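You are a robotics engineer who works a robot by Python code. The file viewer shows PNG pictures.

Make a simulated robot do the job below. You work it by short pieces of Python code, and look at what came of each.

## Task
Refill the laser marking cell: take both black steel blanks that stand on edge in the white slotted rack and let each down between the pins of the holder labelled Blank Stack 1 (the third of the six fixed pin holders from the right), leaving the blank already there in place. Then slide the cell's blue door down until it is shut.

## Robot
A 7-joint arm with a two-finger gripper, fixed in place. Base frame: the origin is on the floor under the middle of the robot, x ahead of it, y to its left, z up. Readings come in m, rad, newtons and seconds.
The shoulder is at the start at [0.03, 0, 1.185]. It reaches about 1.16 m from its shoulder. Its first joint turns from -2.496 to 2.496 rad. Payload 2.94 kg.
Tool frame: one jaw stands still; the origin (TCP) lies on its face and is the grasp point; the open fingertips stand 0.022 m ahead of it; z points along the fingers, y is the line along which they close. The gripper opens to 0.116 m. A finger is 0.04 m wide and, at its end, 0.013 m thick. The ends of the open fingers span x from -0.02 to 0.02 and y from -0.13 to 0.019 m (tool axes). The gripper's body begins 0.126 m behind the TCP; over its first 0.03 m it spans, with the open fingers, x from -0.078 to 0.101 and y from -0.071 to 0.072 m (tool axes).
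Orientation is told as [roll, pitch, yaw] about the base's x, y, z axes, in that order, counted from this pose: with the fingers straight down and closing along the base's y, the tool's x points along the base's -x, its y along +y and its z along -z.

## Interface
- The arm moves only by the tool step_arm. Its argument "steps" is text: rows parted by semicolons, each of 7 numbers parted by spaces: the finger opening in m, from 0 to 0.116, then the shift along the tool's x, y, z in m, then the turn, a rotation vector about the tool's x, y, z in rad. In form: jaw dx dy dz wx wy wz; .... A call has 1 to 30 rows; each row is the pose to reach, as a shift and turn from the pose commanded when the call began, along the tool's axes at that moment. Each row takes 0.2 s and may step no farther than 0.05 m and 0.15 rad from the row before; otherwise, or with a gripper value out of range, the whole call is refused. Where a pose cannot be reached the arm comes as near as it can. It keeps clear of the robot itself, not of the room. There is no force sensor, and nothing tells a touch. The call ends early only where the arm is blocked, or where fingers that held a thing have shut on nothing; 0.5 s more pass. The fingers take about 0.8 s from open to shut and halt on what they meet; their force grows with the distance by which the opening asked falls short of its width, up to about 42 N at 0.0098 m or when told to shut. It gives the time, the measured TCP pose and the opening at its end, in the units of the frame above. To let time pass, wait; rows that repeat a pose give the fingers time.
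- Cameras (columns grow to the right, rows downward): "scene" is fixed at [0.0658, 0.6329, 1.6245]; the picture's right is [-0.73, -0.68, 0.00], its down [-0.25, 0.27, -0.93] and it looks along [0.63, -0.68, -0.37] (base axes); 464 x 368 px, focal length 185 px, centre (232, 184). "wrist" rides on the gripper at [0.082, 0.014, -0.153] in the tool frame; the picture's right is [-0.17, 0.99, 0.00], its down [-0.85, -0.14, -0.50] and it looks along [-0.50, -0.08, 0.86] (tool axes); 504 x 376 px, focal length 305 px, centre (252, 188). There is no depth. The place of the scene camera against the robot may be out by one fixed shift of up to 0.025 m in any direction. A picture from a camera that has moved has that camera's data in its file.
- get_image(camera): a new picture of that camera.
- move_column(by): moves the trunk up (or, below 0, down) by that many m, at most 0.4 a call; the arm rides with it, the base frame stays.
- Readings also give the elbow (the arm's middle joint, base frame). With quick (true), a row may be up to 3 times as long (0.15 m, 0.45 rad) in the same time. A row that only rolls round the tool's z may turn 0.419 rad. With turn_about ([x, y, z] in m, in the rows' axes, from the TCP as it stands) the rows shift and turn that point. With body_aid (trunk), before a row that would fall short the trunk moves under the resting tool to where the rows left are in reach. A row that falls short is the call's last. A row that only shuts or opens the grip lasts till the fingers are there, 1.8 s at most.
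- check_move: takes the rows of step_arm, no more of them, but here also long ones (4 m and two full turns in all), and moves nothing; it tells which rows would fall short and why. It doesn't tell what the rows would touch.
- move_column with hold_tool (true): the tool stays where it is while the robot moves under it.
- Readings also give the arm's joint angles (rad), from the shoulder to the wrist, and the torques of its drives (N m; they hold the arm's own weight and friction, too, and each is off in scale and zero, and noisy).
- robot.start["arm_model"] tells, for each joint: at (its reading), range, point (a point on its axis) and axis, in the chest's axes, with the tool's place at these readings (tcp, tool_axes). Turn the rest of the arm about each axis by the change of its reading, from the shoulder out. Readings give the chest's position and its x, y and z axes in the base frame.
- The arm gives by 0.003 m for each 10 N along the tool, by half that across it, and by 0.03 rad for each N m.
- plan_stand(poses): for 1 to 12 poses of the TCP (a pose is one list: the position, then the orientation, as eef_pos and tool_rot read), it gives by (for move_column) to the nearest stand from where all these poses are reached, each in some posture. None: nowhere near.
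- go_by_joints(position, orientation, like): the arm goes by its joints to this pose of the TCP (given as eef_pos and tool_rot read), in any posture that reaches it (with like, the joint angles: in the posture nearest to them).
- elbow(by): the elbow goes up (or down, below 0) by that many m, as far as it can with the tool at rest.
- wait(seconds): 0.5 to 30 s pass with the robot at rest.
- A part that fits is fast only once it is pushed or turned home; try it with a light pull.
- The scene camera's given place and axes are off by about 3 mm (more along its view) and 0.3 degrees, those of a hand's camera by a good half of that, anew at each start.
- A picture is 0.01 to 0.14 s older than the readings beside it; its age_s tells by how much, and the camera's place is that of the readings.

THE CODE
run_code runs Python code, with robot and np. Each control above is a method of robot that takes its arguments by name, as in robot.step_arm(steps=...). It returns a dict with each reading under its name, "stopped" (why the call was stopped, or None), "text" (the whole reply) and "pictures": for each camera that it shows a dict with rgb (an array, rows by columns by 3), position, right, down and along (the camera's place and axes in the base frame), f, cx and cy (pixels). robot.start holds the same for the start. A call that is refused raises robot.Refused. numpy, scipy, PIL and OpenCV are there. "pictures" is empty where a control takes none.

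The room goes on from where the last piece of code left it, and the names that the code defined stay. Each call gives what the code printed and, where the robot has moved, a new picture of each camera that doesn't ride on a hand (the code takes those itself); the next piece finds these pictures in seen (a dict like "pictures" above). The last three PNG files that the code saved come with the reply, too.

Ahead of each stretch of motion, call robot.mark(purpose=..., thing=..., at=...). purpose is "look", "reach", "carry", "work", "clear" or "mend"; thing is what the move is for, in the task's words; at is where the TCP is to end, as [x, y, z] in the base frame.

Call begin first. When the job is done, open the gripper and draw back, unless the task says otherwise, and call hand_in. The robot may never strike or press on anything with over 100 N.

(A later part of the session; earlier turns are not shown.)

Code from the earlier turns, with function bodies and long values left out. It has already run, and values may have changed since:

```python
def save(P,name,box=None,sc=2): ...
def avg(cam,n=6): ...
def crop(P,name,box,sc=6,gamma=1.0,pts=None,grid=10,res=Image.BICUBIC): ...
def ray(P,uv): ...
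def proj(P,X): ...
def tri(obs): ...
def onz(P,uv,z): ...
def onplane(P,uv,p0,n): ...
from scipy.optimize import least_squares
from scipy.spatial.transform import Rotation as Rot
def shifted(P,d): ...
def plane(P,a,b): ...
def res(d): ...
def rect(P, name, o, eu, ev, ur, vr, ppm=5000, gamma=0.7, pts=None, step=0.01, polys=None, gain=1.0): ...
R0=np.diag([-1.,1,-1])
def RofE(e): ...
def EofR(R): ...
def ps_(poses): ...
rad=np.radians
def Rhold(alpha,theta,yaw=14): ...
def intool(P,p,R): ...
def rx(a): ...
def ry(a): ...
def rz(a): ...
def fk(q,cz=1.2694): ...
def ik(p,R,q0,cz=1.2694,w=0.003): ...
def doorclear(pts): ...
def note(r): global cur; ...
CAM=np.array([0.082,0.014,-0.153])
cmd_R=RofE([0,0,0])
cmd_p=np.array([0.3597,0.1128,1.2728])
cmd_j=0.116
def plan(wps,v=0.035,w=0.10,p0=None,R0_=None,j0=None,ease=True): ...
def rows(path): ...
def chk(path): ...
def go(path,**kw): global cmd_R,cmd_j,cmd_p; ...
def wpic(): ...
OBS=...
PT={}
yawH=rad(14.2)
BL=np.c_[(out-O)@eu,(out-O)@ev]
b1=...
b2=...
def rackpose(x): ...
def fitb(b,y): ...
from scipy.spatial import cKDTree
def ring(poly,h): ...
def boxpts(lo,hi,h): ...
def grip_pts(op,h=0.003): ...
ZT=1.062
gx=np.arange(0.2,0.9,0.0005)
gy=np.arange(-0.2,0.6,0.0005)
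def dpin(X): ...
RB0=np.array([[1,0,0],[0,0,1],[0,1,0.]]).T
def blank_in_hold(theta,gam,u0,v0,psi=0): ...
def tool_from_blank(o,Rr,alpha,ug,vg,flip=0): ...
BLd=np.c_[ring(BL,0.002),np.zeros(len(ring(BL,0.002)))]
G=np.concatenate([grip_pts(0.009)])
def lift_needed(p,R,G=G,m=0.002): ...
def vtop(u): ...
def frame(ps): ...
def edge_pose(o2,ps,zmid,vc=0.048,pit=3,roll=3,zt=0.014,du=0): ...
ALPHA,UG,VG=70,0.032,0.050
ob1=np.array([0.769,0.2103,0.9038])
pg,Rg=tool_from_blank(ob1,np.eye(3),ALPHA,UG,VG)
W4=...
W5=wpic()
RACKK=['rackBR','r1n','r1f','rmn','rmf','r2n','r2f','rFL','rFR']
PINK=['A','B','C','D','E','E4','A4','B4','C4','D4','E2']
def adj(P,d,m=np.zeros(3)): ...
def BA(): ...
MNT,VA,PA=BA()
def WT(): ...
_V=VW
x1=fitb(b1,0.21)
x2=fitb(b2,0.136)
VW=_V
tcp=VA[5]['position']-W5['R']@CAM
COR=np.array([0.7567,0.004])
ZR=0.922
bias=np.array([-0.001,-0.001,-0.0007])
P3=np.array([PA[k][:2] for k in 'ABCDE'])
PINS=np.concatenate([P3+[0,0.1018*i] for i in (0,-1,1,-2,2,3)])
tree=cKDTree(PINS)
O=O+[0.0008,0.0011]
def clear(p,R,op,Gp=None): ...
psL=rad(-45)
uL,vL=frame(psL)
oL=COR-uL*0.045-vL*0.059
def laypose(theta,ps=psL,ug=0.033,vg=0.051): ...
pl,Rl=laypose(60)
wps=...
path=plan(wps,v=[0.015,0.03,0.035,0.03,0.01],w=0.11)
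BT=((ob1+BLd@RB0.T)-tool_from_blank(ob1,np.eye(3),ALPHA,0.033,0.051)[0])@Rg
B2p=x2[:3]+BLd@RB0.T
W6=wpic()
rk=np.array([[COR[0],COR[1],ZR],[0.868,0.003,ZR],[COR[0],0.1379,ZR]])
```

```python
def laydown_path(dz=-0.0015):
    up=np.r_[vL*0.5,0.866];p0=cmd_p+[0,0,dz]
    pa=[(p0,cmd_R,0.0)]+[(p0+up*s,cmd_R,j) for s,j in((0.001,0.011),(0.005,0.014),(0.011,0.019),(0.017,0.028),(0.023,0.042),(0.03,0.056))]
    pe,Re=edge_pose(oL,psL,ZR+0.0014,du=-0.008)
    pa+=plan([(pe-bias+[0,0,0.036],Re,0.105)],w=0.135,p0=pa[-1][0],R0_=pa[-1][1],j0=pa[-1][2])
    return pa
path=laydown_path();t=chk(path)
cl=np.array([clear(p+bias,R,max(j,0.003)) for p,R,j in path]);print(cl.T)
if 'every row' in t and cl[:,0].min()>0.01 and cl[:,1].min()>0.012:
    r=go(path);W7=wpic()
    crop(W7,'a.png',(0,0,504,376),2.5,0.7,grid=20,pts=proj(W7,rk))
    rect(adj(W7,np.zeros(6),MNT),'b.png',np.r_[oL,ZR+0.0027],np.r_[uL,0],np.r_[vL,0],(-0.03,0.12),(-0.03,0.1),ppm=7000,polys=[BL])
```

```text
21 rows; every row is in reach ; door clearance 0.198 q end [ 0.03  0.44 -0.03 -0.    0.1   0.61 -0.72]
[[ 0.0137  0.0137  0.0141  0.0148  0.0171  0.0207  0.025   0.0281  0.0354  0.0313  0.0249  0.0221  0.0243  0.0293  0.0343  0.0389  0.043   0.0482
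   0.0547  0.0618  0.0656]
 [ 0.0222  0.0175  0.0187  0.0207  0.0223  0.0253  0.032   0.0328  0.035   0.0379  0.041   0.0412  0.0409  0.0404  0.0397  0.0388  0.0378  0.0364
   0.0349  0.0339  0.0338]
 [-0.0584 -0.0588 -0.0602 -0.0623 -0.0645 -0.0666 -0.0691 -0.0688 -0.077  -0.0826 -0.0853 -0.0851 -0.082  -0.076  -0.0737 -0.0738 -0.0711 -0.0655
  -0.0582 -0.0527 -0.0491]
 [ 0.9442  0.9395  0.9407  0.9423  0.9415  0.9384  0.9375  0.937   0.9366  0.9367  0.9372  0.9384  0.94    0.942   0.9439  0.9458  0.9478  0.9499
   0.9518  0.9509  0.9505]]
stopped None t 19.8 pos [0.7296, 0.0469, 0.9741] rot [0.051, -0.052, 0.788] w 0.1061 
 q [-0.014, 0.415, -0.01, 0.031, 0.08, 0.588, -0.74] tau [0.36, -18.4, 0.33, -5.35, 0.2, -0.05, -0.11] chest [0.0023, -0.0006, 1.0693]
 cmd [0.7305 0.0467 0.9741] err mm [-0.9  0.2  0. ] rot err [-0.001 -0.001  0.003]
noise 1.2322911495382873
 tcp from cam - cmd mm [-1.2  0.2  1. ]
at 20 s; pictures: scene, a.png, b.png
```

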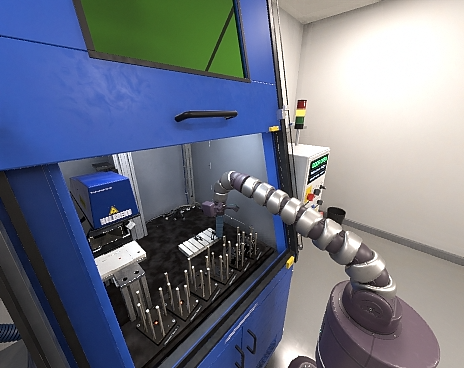

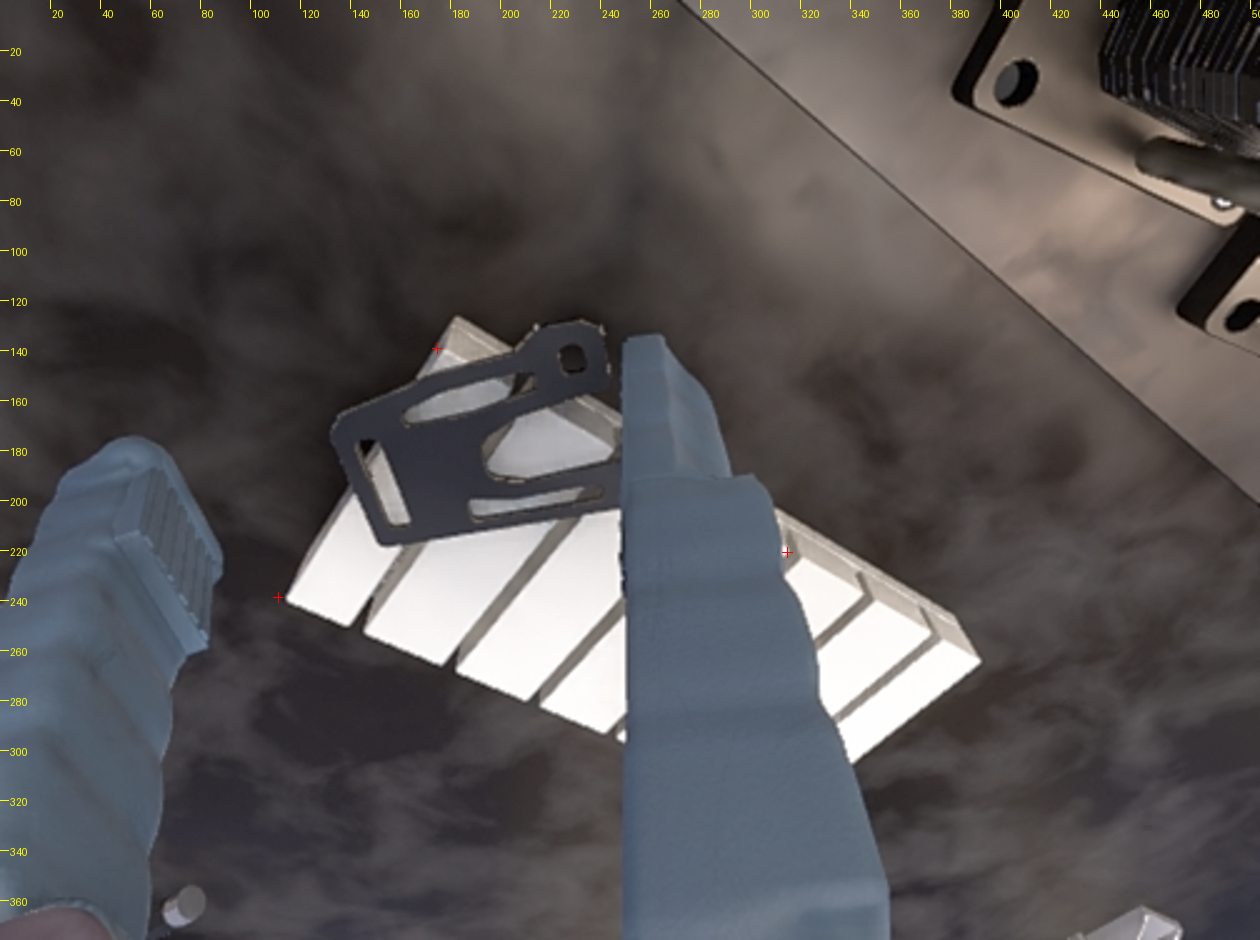

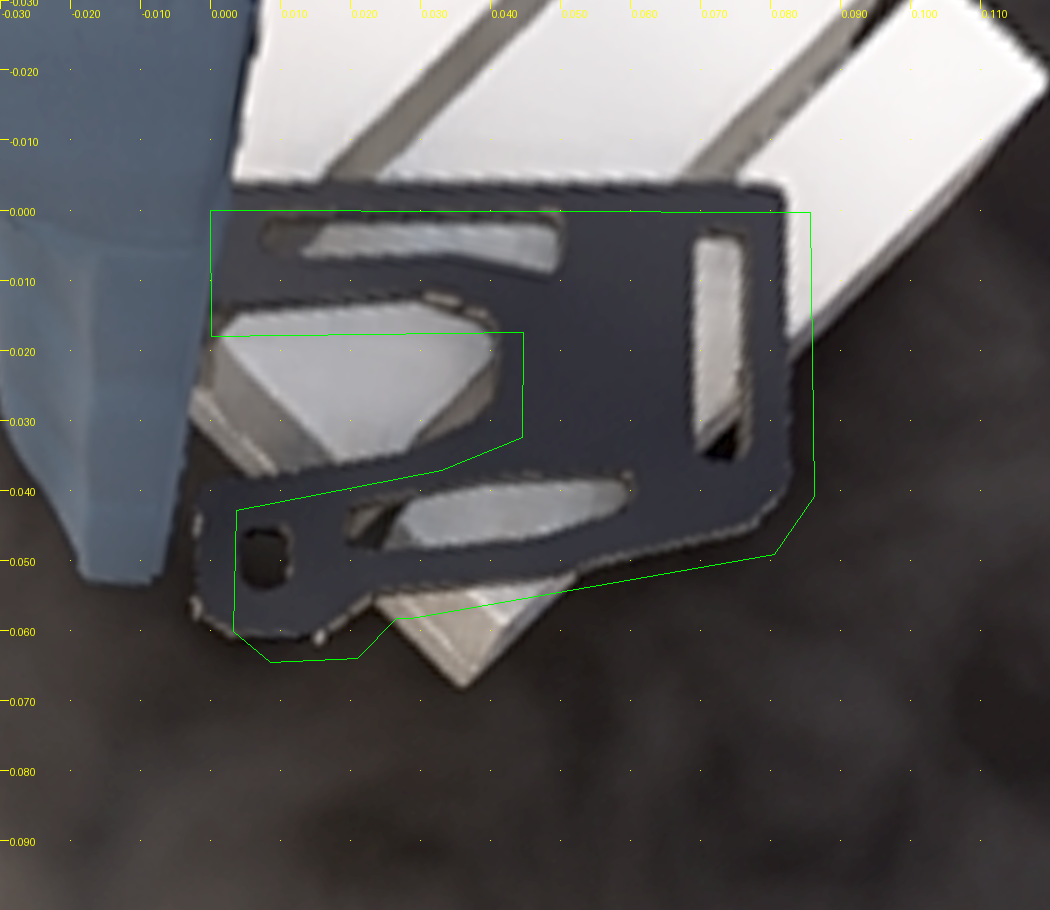

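```python
T=WT()
def sym(a,b):
    f=least_squares(lambda x:np.r_[proj(T,x)-a,proj(T,x*[-1,1,1])-b],[0.016,-0.03,-0.02]);return f.x,f.fun.round(1)
print('W4 back',sym((182.5,192),(199,240.5)),'front',sym((207,162),(219.5,203)))
print('fixed back',sym((249,192),(248,239)))
crop(W7,'a.png',(20,165,110,275),9,0.8)
crop(W7,'b.png',(225,115,305,200),12,0.6)
```

```text
W4 back (array([ 0.0149, -0.0299, -0.0302]), array([ 0.3, -0.1, -0.3,  0.1])) front (array([ 0.014 , -0.0222,  0.002 ]), array([ 0.8, -0.2, -0.8,  0.2]))
fixed back (array([ 0.013 , -0.0009, -0.0361]), array([-5. ,  1. ,  5.4, -1.1]))
at 20 s; pictures: a.png, b.png
```

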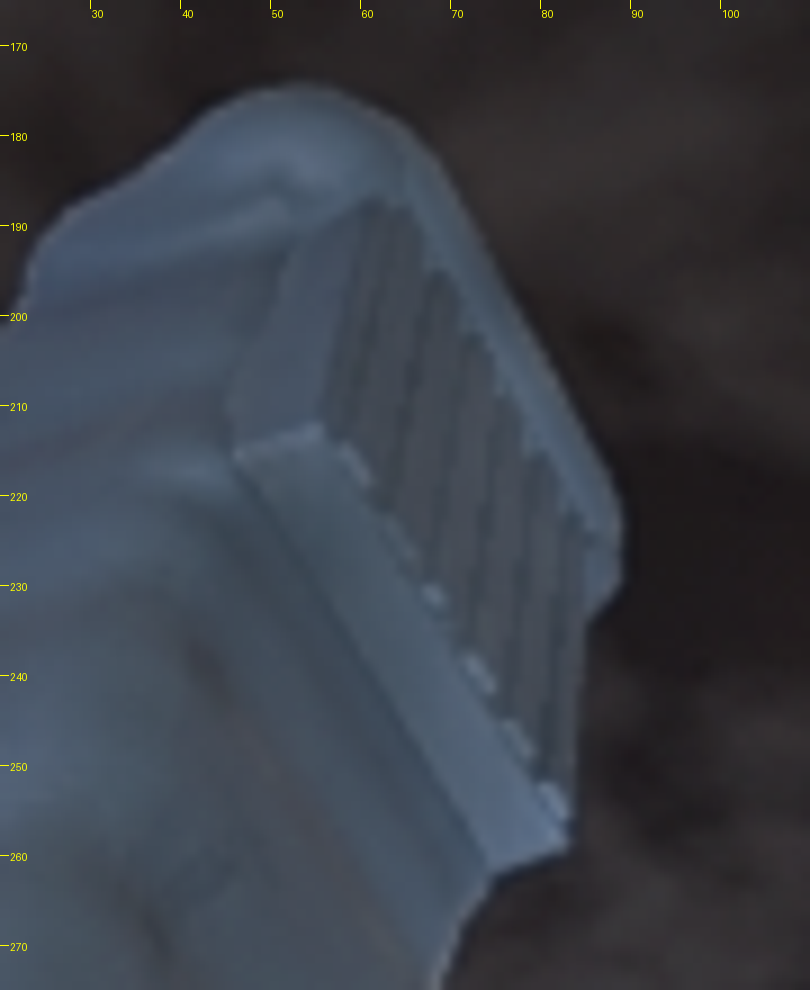

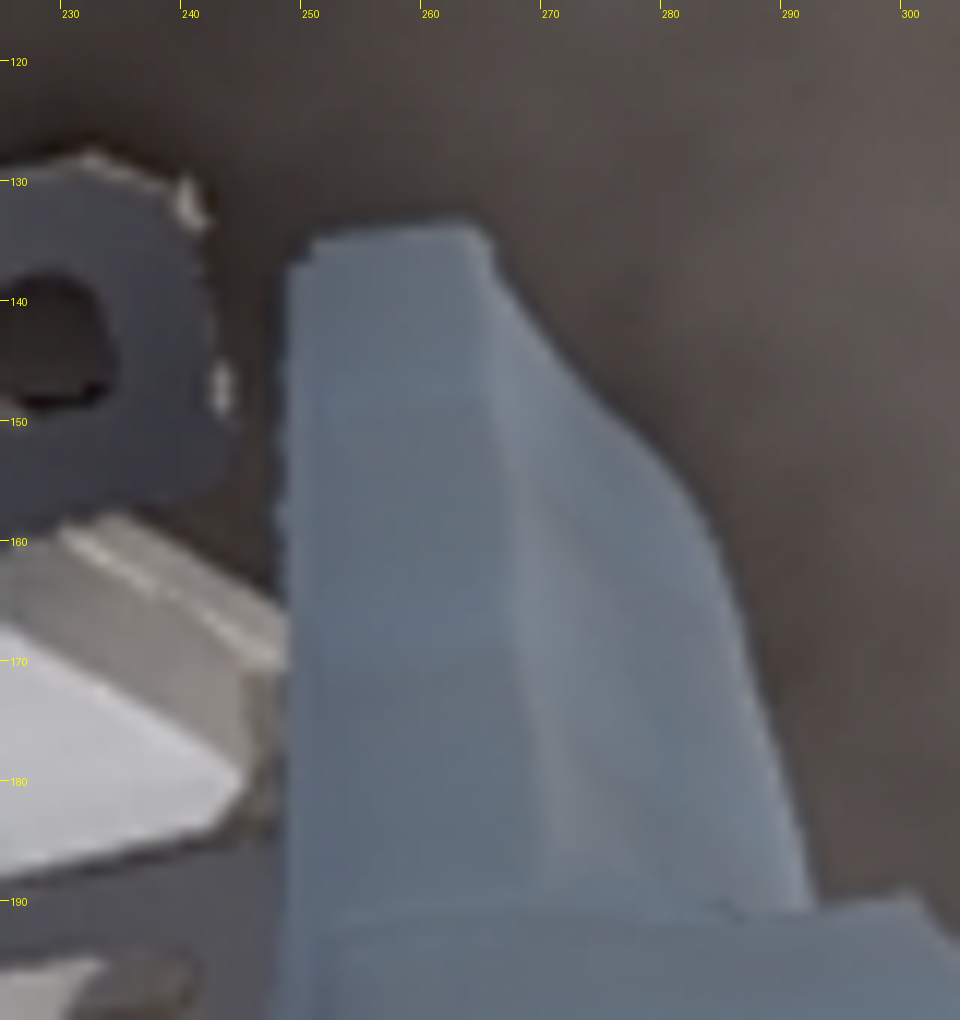

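```python
D={0.106:dict(back=((55.5,212.5),(83.5,259)),front=((61,187.5),(86,225)),sil=((69.5,185),(88,218))),
   0.0188:dict(back=((182.5,192),(199,240.5)),front=((207,162),(219.5,203)),sil=((217,160),(225,194))),
   0.052:dict(back=((139,193.5),(159,240.5)))}
for op,d in D.items():
    for k,(a,b) in d.items():
        if k!='sil':print(op,k,*sym(a,b))
        else: print(op,'sil',[onplane(T,a,(x,0,0),np.array([1,0,0])) for x in (0.008,0.012,0.016)])
Hs=dict(T);Hs['rgb']=W7['rgb']
for uv in ((54,174),(250,136),(258,133.5)): print([onplane(T,uv,(x,0,0),np.array([1,0,0])) for x in (0.015,0.0175,0.02)])
```

```text
0.106 back [ 0.0151 -0.0923 -0.0325] [ 0.1 -0.1 -0.1  0.1]
0.106 front [ 0.0142 -0.1067 -0.0019] [ 1.6 -0.9 -1.7  0.9]
0.106 sil [array([ 0.008 , -0.1136,  0.0127]), array([ 0.012 , -0.1067,  0.0038]), array([ 0.016 , -0.0998, -0.0052])]
0.0188 back [ 0.0149 -0.0299 -0.0302] [ 0.3 -0.1 -0.3  0.1]
0.0188 front [ 0.014  -0.0222  0.002 ] [ 0.8 -0.2 -0.8  0.2]
0.0188 sil [array([ 0.008 , -0.0197,  0.0163]), array([ 0.012 , -0.0179,  0.0071]), array([ 0.016, -0.016, -0.002])]
0.052 back [ 0.015  -0.0528 -0.0255] [ 0.3 -0.1 -0.3  0.1]
[array([ 0.015 , -0.1231,  0.0173]), array([ 0.0175, -0.118 ,  0.011 ]), array([ 0.02  , -0.1128,  0.0046])]
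[array([0.015 , 0.0018, 0.0295]), array([0.0175, 0.0023, 0.0227]), array([0.02  , 0.0028, 0.0159])]
[array([0.015 , 0.007 , 0.0317]), array([0.0175, 0.0072, 0.0248]), array([0.02  , 0.0075, 0.0179])]
at 20 s; pictures: none, as the robot has not moved
```

```python
tr=np.array([(-0.0037,-0.0038),(0.0805,-0.0038),(0.0823,-0.002),(0.0828,0.0375),(0.0815,0.0415),(0.0775,0.0448),(0.06,0.0492),(0.046,0.0525),(0.023,0.055),(0.0155,0.0605),(0.003,0.0608),(-0.0018,0.057),(-0.0018,0.041),(0.0,0.0385),(0.027,0.0345),(0.037,0.0305),(0.0405,0.027),(0.0413,0.019),(0.0385,0.0145),(0.031,0.012),(-0.0037,0.0145)])+[0.0037,0.0038]
BN=tr;BN3=np.c_[BN,np.zeros(len(BN))]
HOLE=np.array([0.0116,0.0536]);SL1=np.array([(0.0727,0.0068),(0.0807,0.0068),(0.0807,0.0395),(0.0727,0.0395)])
EP=dict(vc=0.0455,pit=6,roll=3.5,zt=0.009)
def edge_pose(o2,ps,zmid,vc=0.0455,pit=6,roll=3.5,zt=0.009,du=0):
    u,v=frame(ps);R=rz(ps)@rx(rad(roll))@ry(rad(pit))@rz(np.pi/2)@R0
    return np.r_[o2+u*(0.002+du)+v*vc,zmid]-R[:,2]*zt,R
oF=oL-uL*0.0037-vL*0.0038
bl=np.r_[(W7['position']-W7['R']@CAM-W7['cp'])[:2],0]
pe,Re=edge_pose(oF,psL,ZR+0.0014,du=-0.005)
path=plan([(pe-bl+[0,0,0.022],Re,0.103),(pe-bl,Re,0.101)],v=0.013,w=0.05);t=chk(path)
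print(clear(pe,Re,0.101),clear(edge_pose(oF,psL,ZR+0.0014)[0],Re,0.083))
if 'every row' in t:
    robot.mark(purpose='reach',thing='first blank, by its two ends',at=pe.tolist())
    r=go(path);W8=wpic()
    crop(W8,'a.png',(0,0,504,376),2.5,0.7,grid=20,pts=proj(W8,rk))
    rect(adj(W8,np.zeros(6),MNT),'b.png',np.r_[oF,ZR+0.0027],np.r_[uL,0],np.r_[vL,0],(-0.03,0.12),(-0.03,0.1),ppm=7000,polys=[BN,SL1],pts=[HOLE])
```

```text
5 rows; every row is in reach ; door clearance 0.239 q end [-0.01  0.47  0.   -0.02  0.12  0.61 -0.75]
[ 0.0451  0.0085 -0.0465  0.9069] [ 0.0499  0.     -0.0501  0.904 ]
stopped None t 21.3 pos [0.7315, 0.0525, 0.9327] rot [0.102, -0.057, 0.784] w 0.1027 
 q [-0.009, 0.447, -0.003, 0.017, 0.119, 0.586, -0.75] tau [0.69, -19.15, 0.06, -5.23, 0.18, 0.13, -0.1] chest [0.0024, -0.0006, 1.0692]
 cmd [0.7339 0.0515 0.9323] err mm [-2.4  1.   0.4] rot err [-0.005  0.001 -0.002]
noise 2.507068034733852
 tcp from cam - cmd mm [-1.8 -0.4 -0.2]
at 21 s; pictures: scene, a.png, b.png
```

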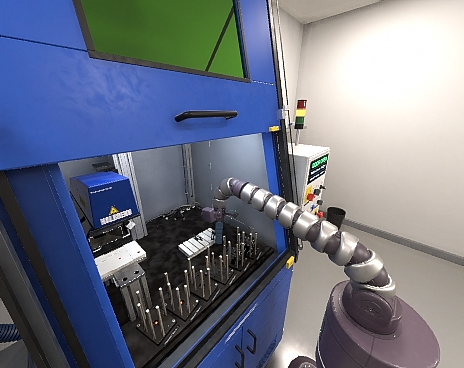

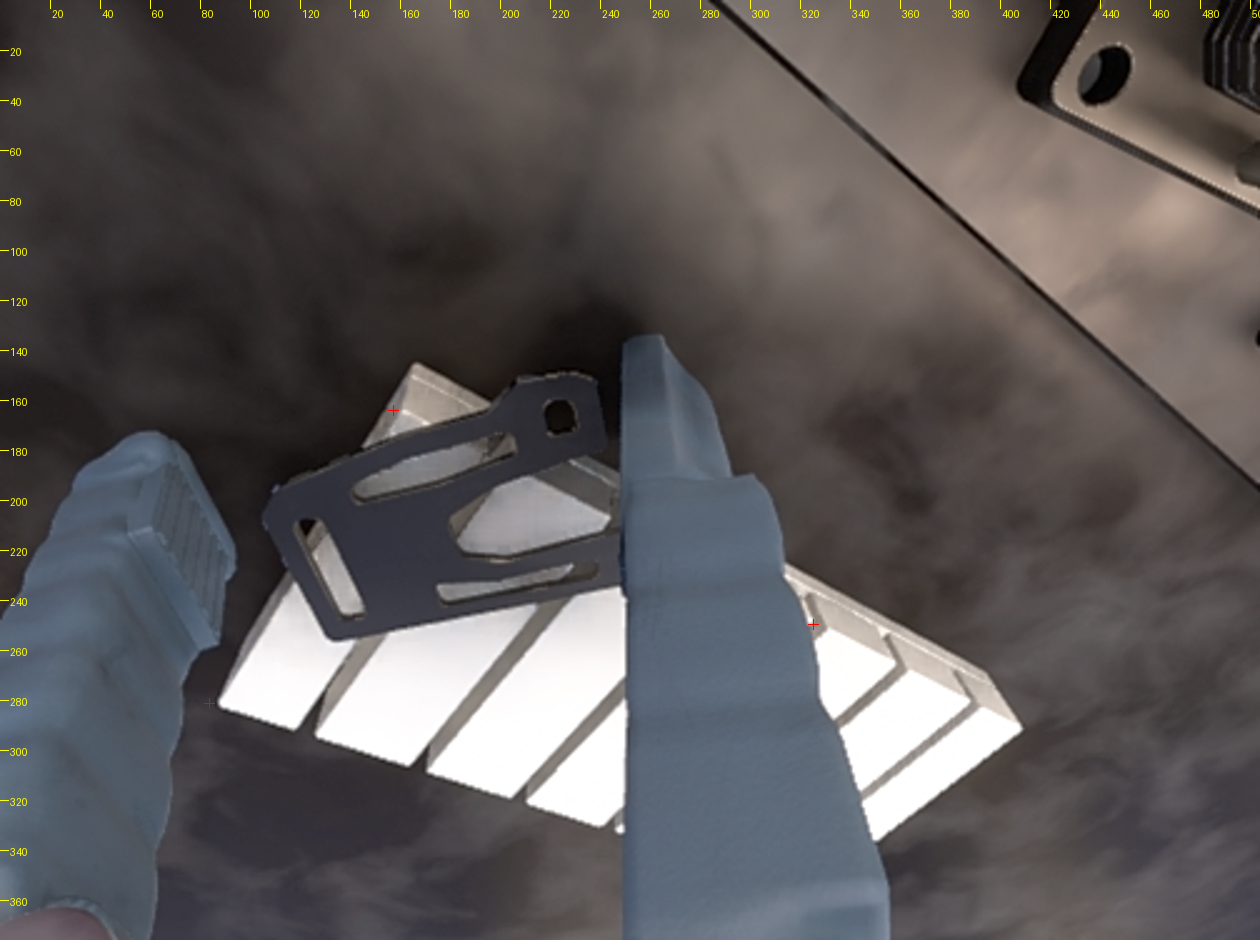

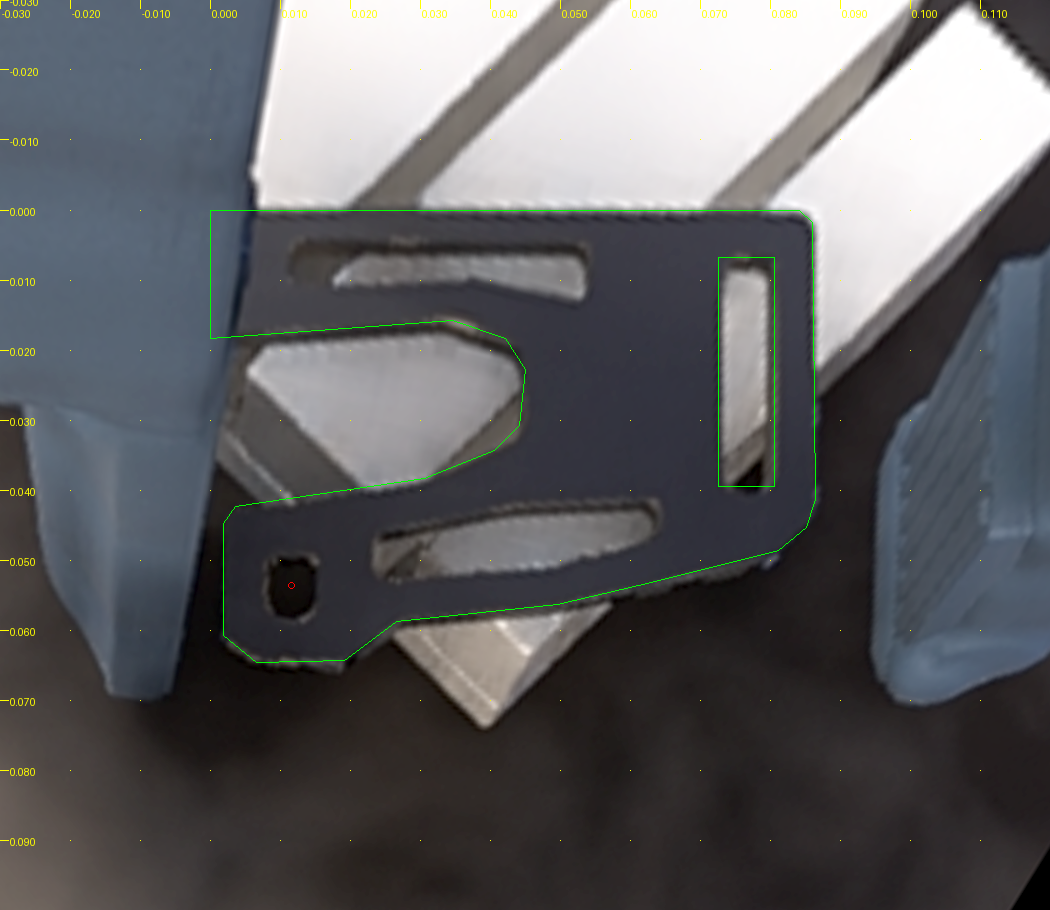

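```python
p=cmd_p+np.r_[uL*0.005+vL*0.0008,0]
r=go([(p,cmd_R,0.096),(p,cmd_R,0.089),(p,cmd_R,0.077)]);W9=wpic()
crop(W9,'a.png',(40,110,300,300),5,0.7)
rect(adj(W9,np.zeros(6),MNT),'b.png',np.r_[oF,ZR+0.0027],np.r_[uL,0],np.r_[vL,0],(-0.03,0.12),(-0.03,0.1),ppm=7000,polys=[BN,SL1],pts=[HOLE])
```

```text
stopped None t 22.2 pos [0.7346, 0.0475, 0.9337] rot [0.102, -0.057, 0.784] w 0.0827 
 q [-0.007, 0.457, -0.002, 0.0, 0.117, 0.6, -0.752] tau [0.2, -18.84, -0.15, -4.59, 0.34, 0.19, -0.1] chest [0.0024, -0.0007, 1.0692]
 cmd [0.7368 0.0474 0.9323] err mm [-2.2  0.1  1.4] rot err [-0.005  0.001 -0.002]
noise 1.1044565958772021
 tcp from cam - cmd mm [-1.3 -0.5 -0.9]
at 22 s; pictures: scene, a.png, b.png
```

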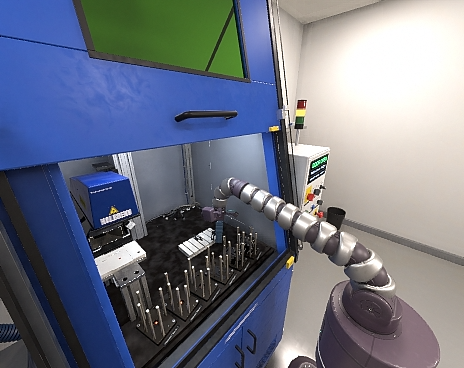

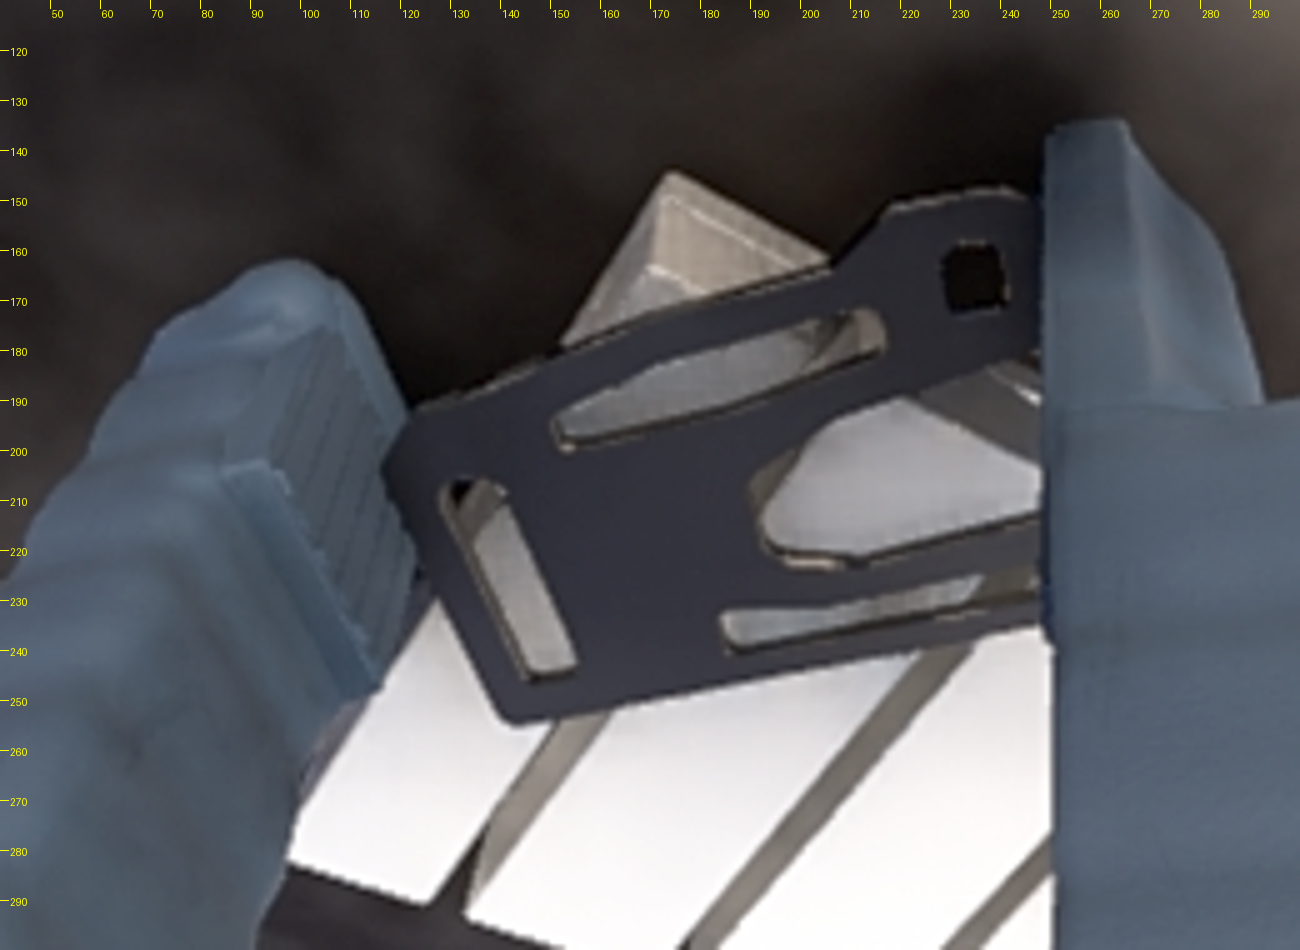

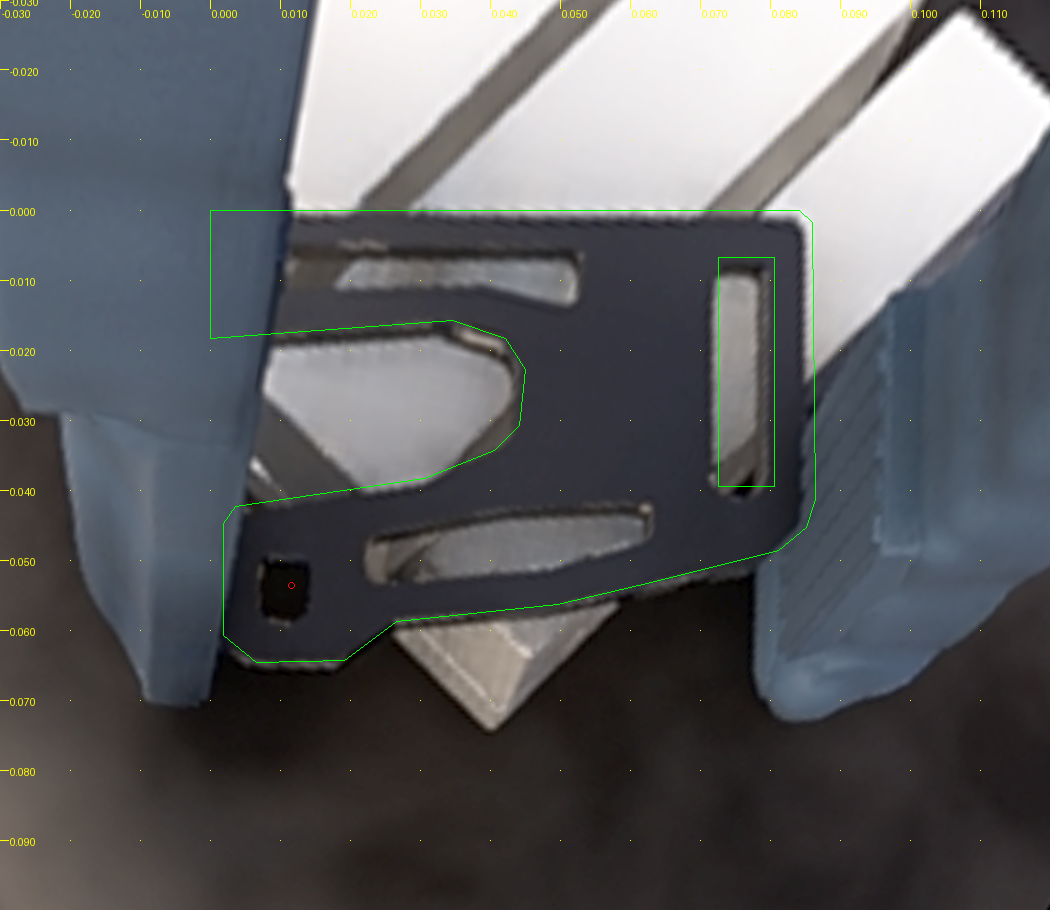

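```python
from scipy.optimize import minimize
BNd=ring(BN,0.0005)
def gaps(x,P=None):
    u,v=frame(x[2]);X=x[:2]+BNd[:,:1]*u+BNd[:,1:]*v
    return np.linalg.norm(X[:,None]-(P3 if P is None else P)[None],axis=2).min(0)-0.0045
f=minimize(lambda x:np.log(np.exp(-gaps(x*[.001,.001,.02]+np.r_[O,yawH])*3000).sum()),[0.1,0.1,0.1],method='Nelder-Mead',options=dict(initial_simplex=np.r_[np.zeros((1,3)),np.eye(3)]))
HX=f.x*[.001,.001,.02]+np.r_[O,yawH];print(O,HX,np.degrees(HX[2]),gaps(HX))
def Rflat(ps): u,v=frame(ps);return np.array([np.r_[u,0],np.r_[v,0],[0,0,1]]).T   # columns u,v,up
# blank (top face origin) in the tool frame
R9=W9['R'];t9=W9['position']-R9@CAM
bo=R9.T@(np.r_[oF-uL*0.0015+vL*0.0007,ZR+0.0027]-t9);bR=R9.T@Rflat(psL);print(bo,bR)
def tool_for(o3,ps):
    R=Rflat(ps)@bR.T;return np.array(o3)-R@bo,R
ZT=1.061
ph,Rh=tool_for(np.r_[HX[:2],ZT+0.0027+0.012],HX[2]);print(ph,EofR(Rh))
bias=np.array([-0.001,-0.0003,-0.0005])
def mixR(s,pit): return ry(rad(-pit))@rz(s*(HX[2]-psL))@cmd_R
def carry_path():
    wps=[(cmd_p+[-0.001,0,0.028],mixR(0,1),cmd_j),((0.705,0.066,1.04),mixR(0.2,14),cmd_j),((0.645,0.105,1.112),mixR(0.5,18),cmd_j),(ph-bias+[0.012,-0.007,0.027],mixR(0.97,2),cmd_j),(ph-bias+[0,0,0.014],Rh,cmd_j),(ph-bias,Rh,cmd_j)]
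    return plan(wps,v=[0.013,0.03,0.03,0.03,0.013,0.008],w=0.11)
path=carry_path();t=chk(path)
Bt=bo+np.c_[ring(BN,0.002),np.full(len(ring(BN,0.002)),-0.0027)]@bR.T;Gc=grip_pts(0.087)
print(np.array([np.r_[p,clear(p+bias,R,0,Gc)[:2],clear(p+bias,R,0,Bt)[:2]] for p,R,j in path]))
```

```text
[0.5156 0.2216] [0.5149 0.222  0.2471] 14.155149331790227 [0.0019 0.0022 0.0026 0.0019 0.002 ]
[-0.0463  0.0039  0.0098] [[-0.0014  0.9984 -0.057 ]
 [-0.9948  0.0044  0.1017]
 [-0.1017 -0.0568 -0.9932]]
[0.531  0.1779 1.0824] [ 0.102  -0.057   1.8165]
18 rows; every row is in reach ; door clearance 0.088 q end [-0.21  0.21 -0.06  0.24  0.16  0.54 -1.54]
[[0.7368 0.0474 0.9366 0.0516 0.0036 0.1109 0.0046]
 [0.7363 0.0474 0.9493 0.0559 0.0054 0.1106 0.0175]
 [0.735  0.0478 0.9666 0.0638 0.0207 0.1095 0.0351]
 [0.7267 0.0526 0.9931 0.0734 0.0516 0.1034 0.064 ]
 [0.7136 0.0607 1.0233 0.0668 0.0862 0.0941 0.0981]
 [0.6998 0.0692 1.0494 0.0636 0.1167 0.0851 0.1279]
 [0.6835 0.0798 1.0771 0.0647 0.1479 0.076  0.1598]
 [0.6649 0.092  1.1011 0.0525 0.1752 0.0654 0.1888]
 [0.646  0.1044 1.112  0.039  0.1894 0.0541 0.2052]
 [0.626  0.1175 1.1119 0.027  0.1916 0.0424 0.2098]
 [0.6039 0.1321 1.1118 0.0273 0.1929 0.0403 0.2119]
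 [0.5819 0.1467 1.1114 0.0269 0.194  0.0407 0.2147]
 [0.5622 0.1597 1.1109 0.0264 0.1959 0.0398 0.2192]
 [0.5468 0.1694 1.1101 0.0299 0.1993 0.0403 0.2242]
 [0.5359 0.1759 1.1046 0.0204 0.1993 0.034  0.2253]
 [0.532  0.1782 1.0947 0.0089 0.1935 0.0238 0.2199]
 [0.532  0.1782 1.0867 0.005  0.1875 0.0159 0.2141]
 [0.532  0.1782 1.0829 0.005  0.1847 0.0121 0.2113]]
at 22 s; pictures: scene
```

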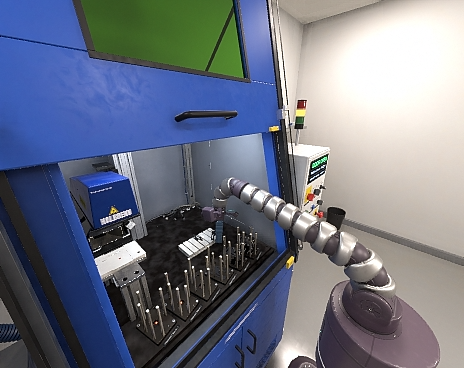

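```python
def carry_path():
    wps=[(cmd_p+[-0.001,0,0.028],mixR(0,1),cmd_j),((0.705,0.066,1.04),mixR(0.2,14),cmd_j),((0.648,0.103,1.103),mixR(0.5,20),cmd_j),(ph-bias+[0.012,-0.007,0.017],mixR(0.97,6),cmd_j),(ph-bias+[0,0,0.009],mixR(1,1),cmd_j),(ph-bias,Rh,cmd_j)]
    return plan(wps,v=[0.013,0.03,0.03,0.03,0.011,0.007],w=0.11)
path=carry_path();t=chk(path)
cl=np.array([np.r_[clear(p+bias,R,0,Gc)[:2],clear(p+bias,R,0,Bt)[:2]] for p,R,j in path]);print(cl[:,0])
if 'every row' in t:
    robot.mark(purpose='carry',thing='first blank into the holder Blank Stack 1',at=[ph[0],ph[1],0.955])
    r=go(path);W10=wpic()
    pk=np.array([PA[k] for k in PINK])
    crop(W10,'a.png',(0,0,504,376),2.5,0.7,grid=20,pts=proj(adj(W10,np.zeros(6),MNT),pk))
    uH,vH=frame(HX[2]);ppH=[((p-HX[:2])@uH,(p-HX[:2])@vH,0.0045) for p in PINS[:15]]
    def views(P):
        Q=adj(P,np.zeros(6),MNT)
        rect(Q,'b.png',np.r_[HX[:2],ZT],np.r_[uH,0],np.r_[vH,0],(-0.04,0.12),(-0.045,0.13),ppm=6000,polys=[BN],pts=ppH)
        R=P['R'];t=P['position']-R@CAM;B=R@bR
        rect(Q,'c.png',t+R@bo,B[:,0],B[:,1],(-0.02,0.11),(-0.02,0.085),ppm=8000,polys=[BN,SL1],pts=[HOLE])
        o=t+R@bo;print('blank origin u,v,z',(o[:2]-HX[:2])@uH,(o[:2]-HX[:2])@vH,o[2],'yaw',np.degrees(np.arctan2(B[1,0],B[0,0])))
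    views(W10)
```

```text
17 rows; every row is in reach ; door clearance 0.101 q end [-0.23  0.21 -0.05  0.24  0.14  0.54 -1.53]
[0.0516 0.056  0.064  0.0742 0.0669 0.0634 0.0625 0.0484 0.03   0.0168 0.0189 0.0165 0.0177 0.0244 0.0096 0.005  0.005 ]
stopped None t 26.0 pos [0.5314, 0.1781, 1.084] rot [0.104, -0.054, 1.818] w 0.0827 
 q [-0.164, 0.204, -0.096, 0.248, 0.213, 0.545, -1.553] tau [-0.4, -15.63, 1.97, -6.05, 0.19, 0.05, -0.15] chest [0.0025, -0.0002, 1.0687]
 cmd [0.532  0.1782 1.0829] err mm [-0.6 -0.1  1.1] rot err [-0.003  0.001  0.002]
noise 2.7183588080299868
 tcp from cam - cmd mm [ 0.2 -2.7  0. ]
blank origin u,v,z 0.00043920149745899984 0.0026402488509001685 1.0761021276522174 yaw 14.250020761992786
at 26 s; pictures: scene, a.png, b.png, c.png
```

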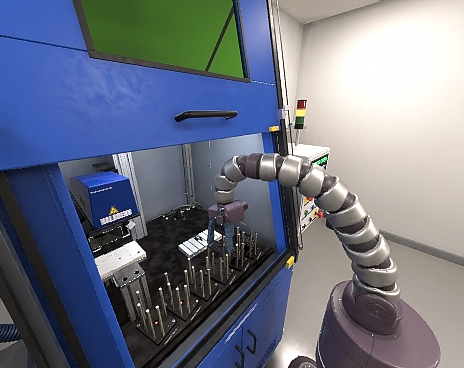

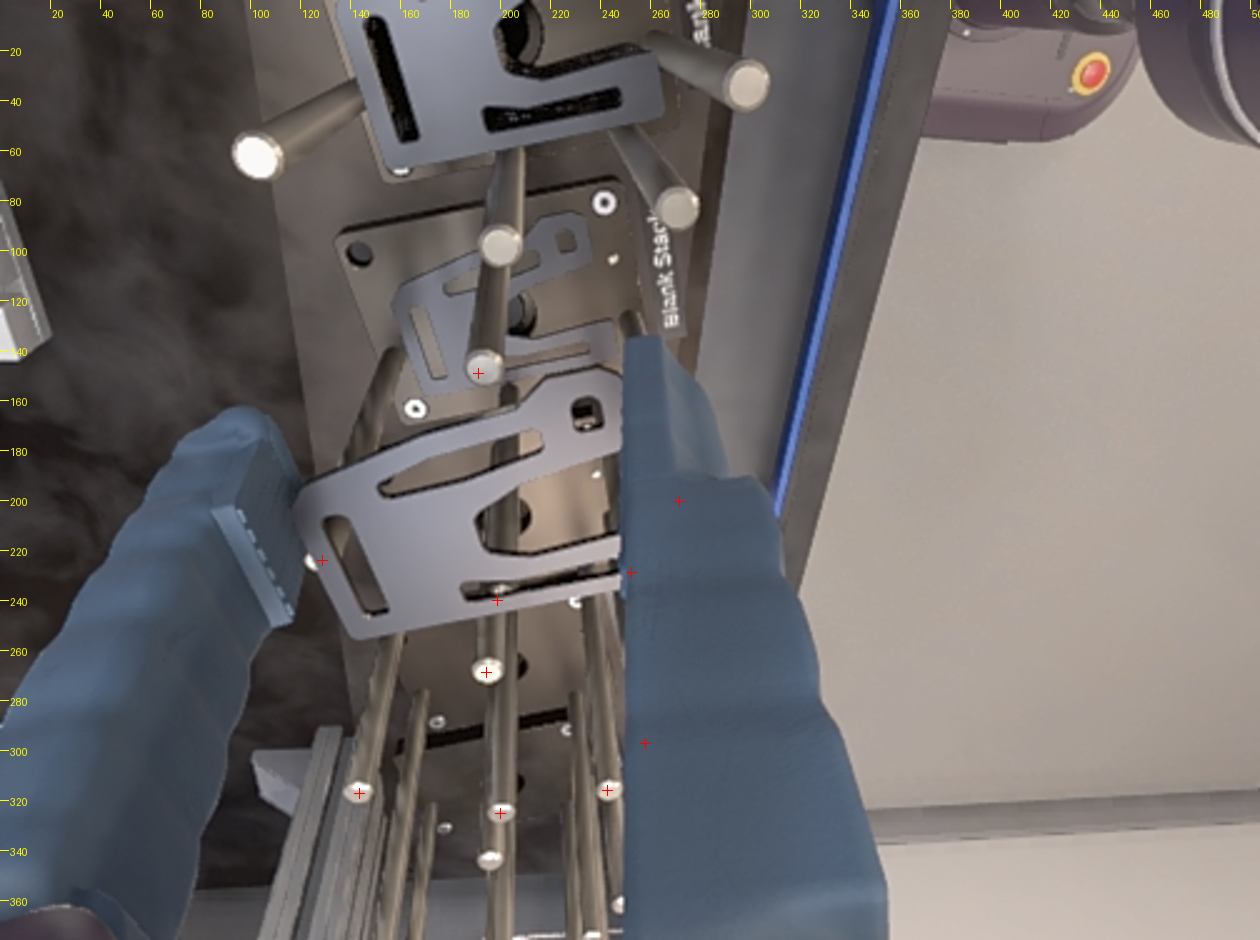

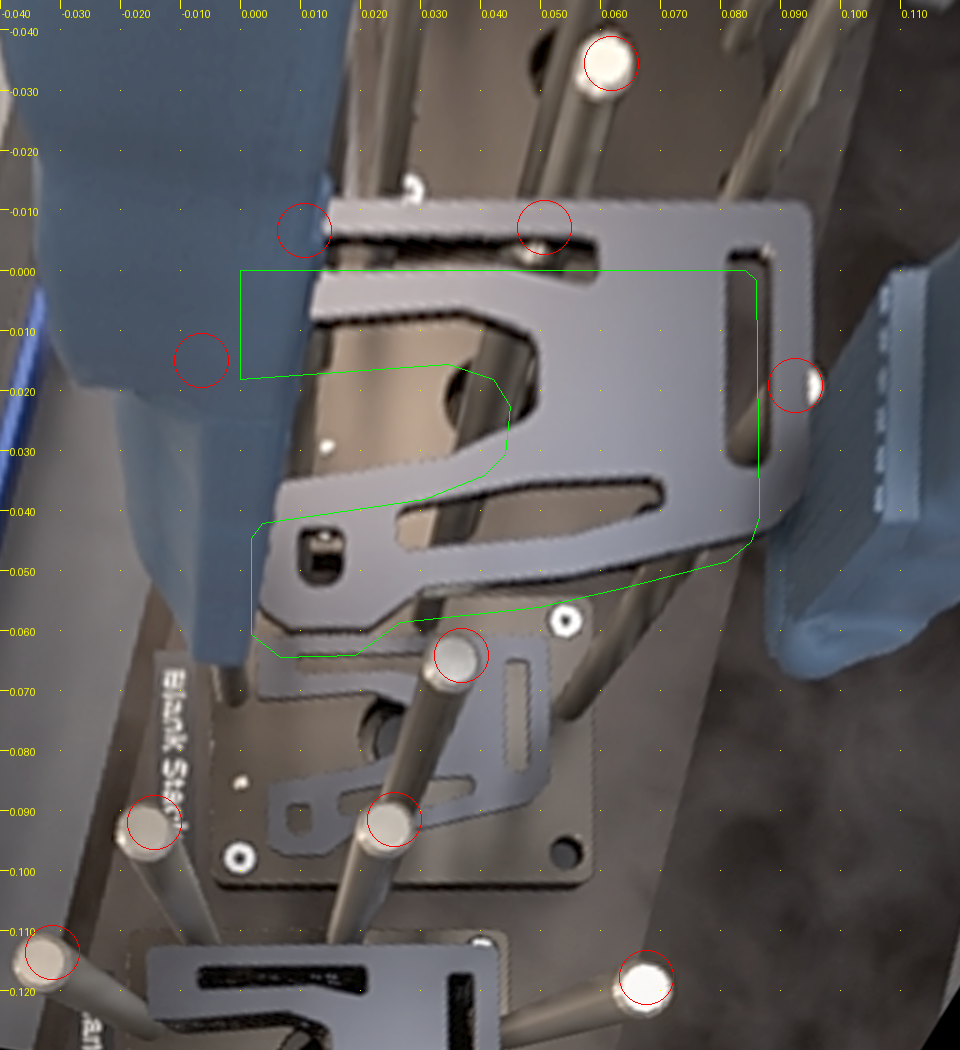

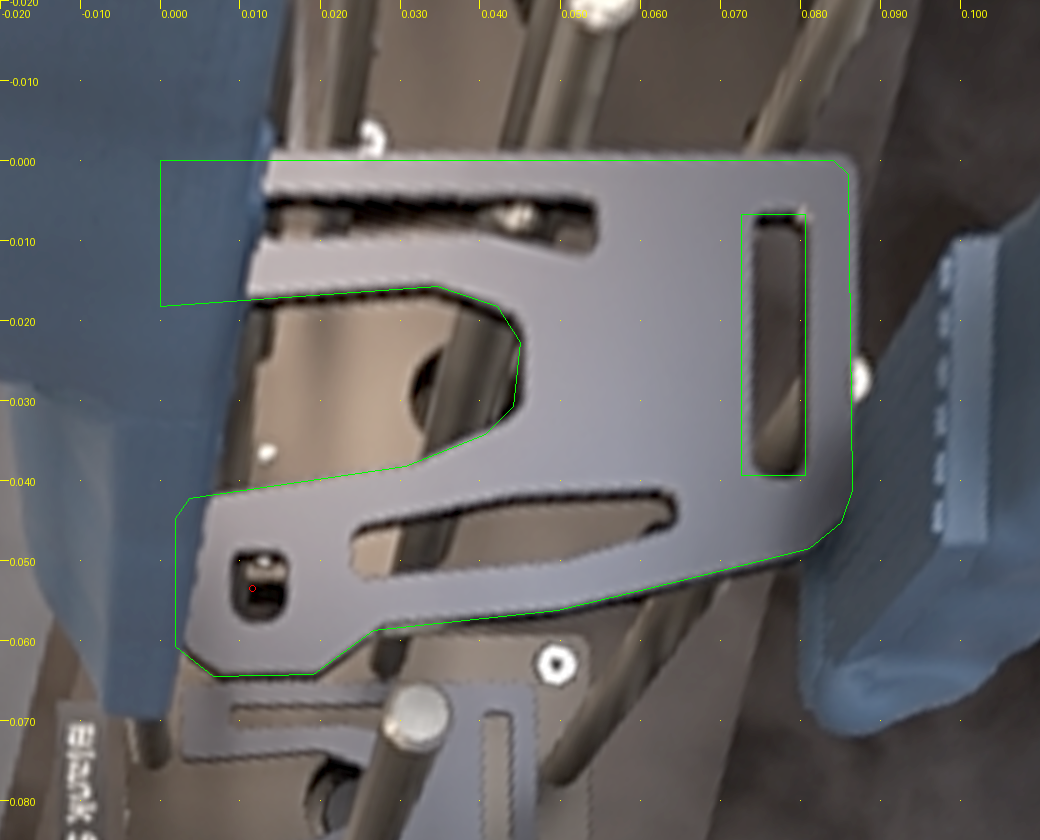

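```python
Q=adj(W10,np.zeros(6),MNT)
def fromrect(Q,px,py,z=ZT,u0=-0.04,v0=-0.045,ppm=6000): return tuple(proj(Q,np.r_[HX[:2]+uH*(u0+px/ppm)+vH*(v0+py/ppm),z]))
VW[10]=W10
for k,uv in dict(A2=(16.5,107.3),B2=(60.8,114.4),C2=(103.5,149.5),D2=(115,186.5)).items(): OBS[k]={2:uv}
PINK+=['A2','B2','C2','D2']
for k,(a,b) in dict(E=(456,661),C2=(389,827),B2=(146,829),A2=(44,959),D2=(644,986),E4=(607,61),s1=(240,858),s2=(566,621),dot=(241,782)).items(): OBS[k][10]=fromrect(Q,a,b)
for k,uv in dict(C4=(200.4,325.2),B4=(243.4,316.2),D4=(143.4,317)).items(): OBS[k][10]=uv
VW[6]=W6;VW[7]=W7;VW[8]=W8
OBS['rFR'].update({6:(173.2,177.2),8:(160.3,164.8)});OBS['rackBR'].update({7:(114,239.3),8:(87,281.7)});OBS['rFL'].update({7:(392.5,264.5),8:(409.2,291)})
MNT2,VA,PA2=BA()
for k in ['A','B','C','D','E','A2','B2','C2','D2','s1','s2','dot','rFR']:print(k,PA2[k],((PA2[k][:2]-HX[:2])@np.c_[uH,vH]),[(i,(proj(VA[i],PA2[k])-uv).round(1)) for i,uv in OBS[k].items() if i==10])
rect(VA[10],'a.png',np.r_[HX[:2],0.929],np.r_[uH,0],np.r_[vH,0],(-0.025,0.11),(-0.025,0.085),ppm=8000,polys=[BN,SL1],pts=ppH+[HOLE])
crop(W10,'b.png',(100,130,270,280),7,0.8)
```

```text
cost 34.04832888987148 283 mount [-0.0007  0.0018 -0.0009]
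0 [ 0.5  0.  -0.6  0.1  0.2 -0.1]
1 [ 0.   0.5  0.7  0.4 -0.1 -0.2]
2 [-0.4  1.1 -0.  -0.  -0.1  0.6]
3 [-0.5 -0.3  1.5  0.  -0.1 -0.4]
4 [-0.6  1.  -0.8  0.1  0.1  0.1]
5 [-0.2 -0.9  0.6 -0.1 -0.  -0. ]
6 [-0.9 -1.  -0.1 -0.1  0.1 -0.1]
7 [ 1.2 -0.7 -0.4 -0.2 -0.1  0. ]
8 [ 0.9 -0.6  0.4 -0.1 -0.1 -0. ]
10 [ 0.3  1.8 -1.1  0.1 -0.   0.3]
A [0.5124 0.2059 1.0612] [-0.0063  0.0149] []
B [0.5236 0.2312 1.0612] [ 0.0107 -0.0068] []
C [0.5623 0.2414 1.0612] [ 0.0508 -0.0073] []
D [0.6094 0.2262 1.0612] [0.0927 0.019 ] []
E [0.5661 0.169  1.0612] [0.0367 0.0639] [(10, array([-0.2, -0. ]))]
A2 [0.5121 0.1045 1.0612] [-0.0314  0.1132] [(10, array([-0.1,  0. ]))]
B2 [0.5233 0.1295 1.0612] [-0.0145  0.0917] [(10, array([-0.3,  0. ]))]
C2 [0.562  0.1397 1.0612] [0.0256 0.0913] [(10, array([0.1, 0.1]))]
D2 [0.6093 0.1245 1.0612] [0.0677 0.1176] [(10, array([ 0.1, -0.1]))]
s1 [0.5258 0.1587 0.9275] [-0.0049  0.064 ] [(10, array([ 0.1, -0.1]))]
s2 [0.6022 0.2505 0.9274] [ 0.0917 -0.0063] [(10, array([ 0. , -0.1]))]
dot [0.5212 0.1797 0.931 ] [-0.0042  0.0425] [(10, array([-0.1,  0.1]))]
rFR [0.7561 0.0051 0.9245] [0.1809 0.2693] []
at 26 s; pictures: a.png, b.png
```

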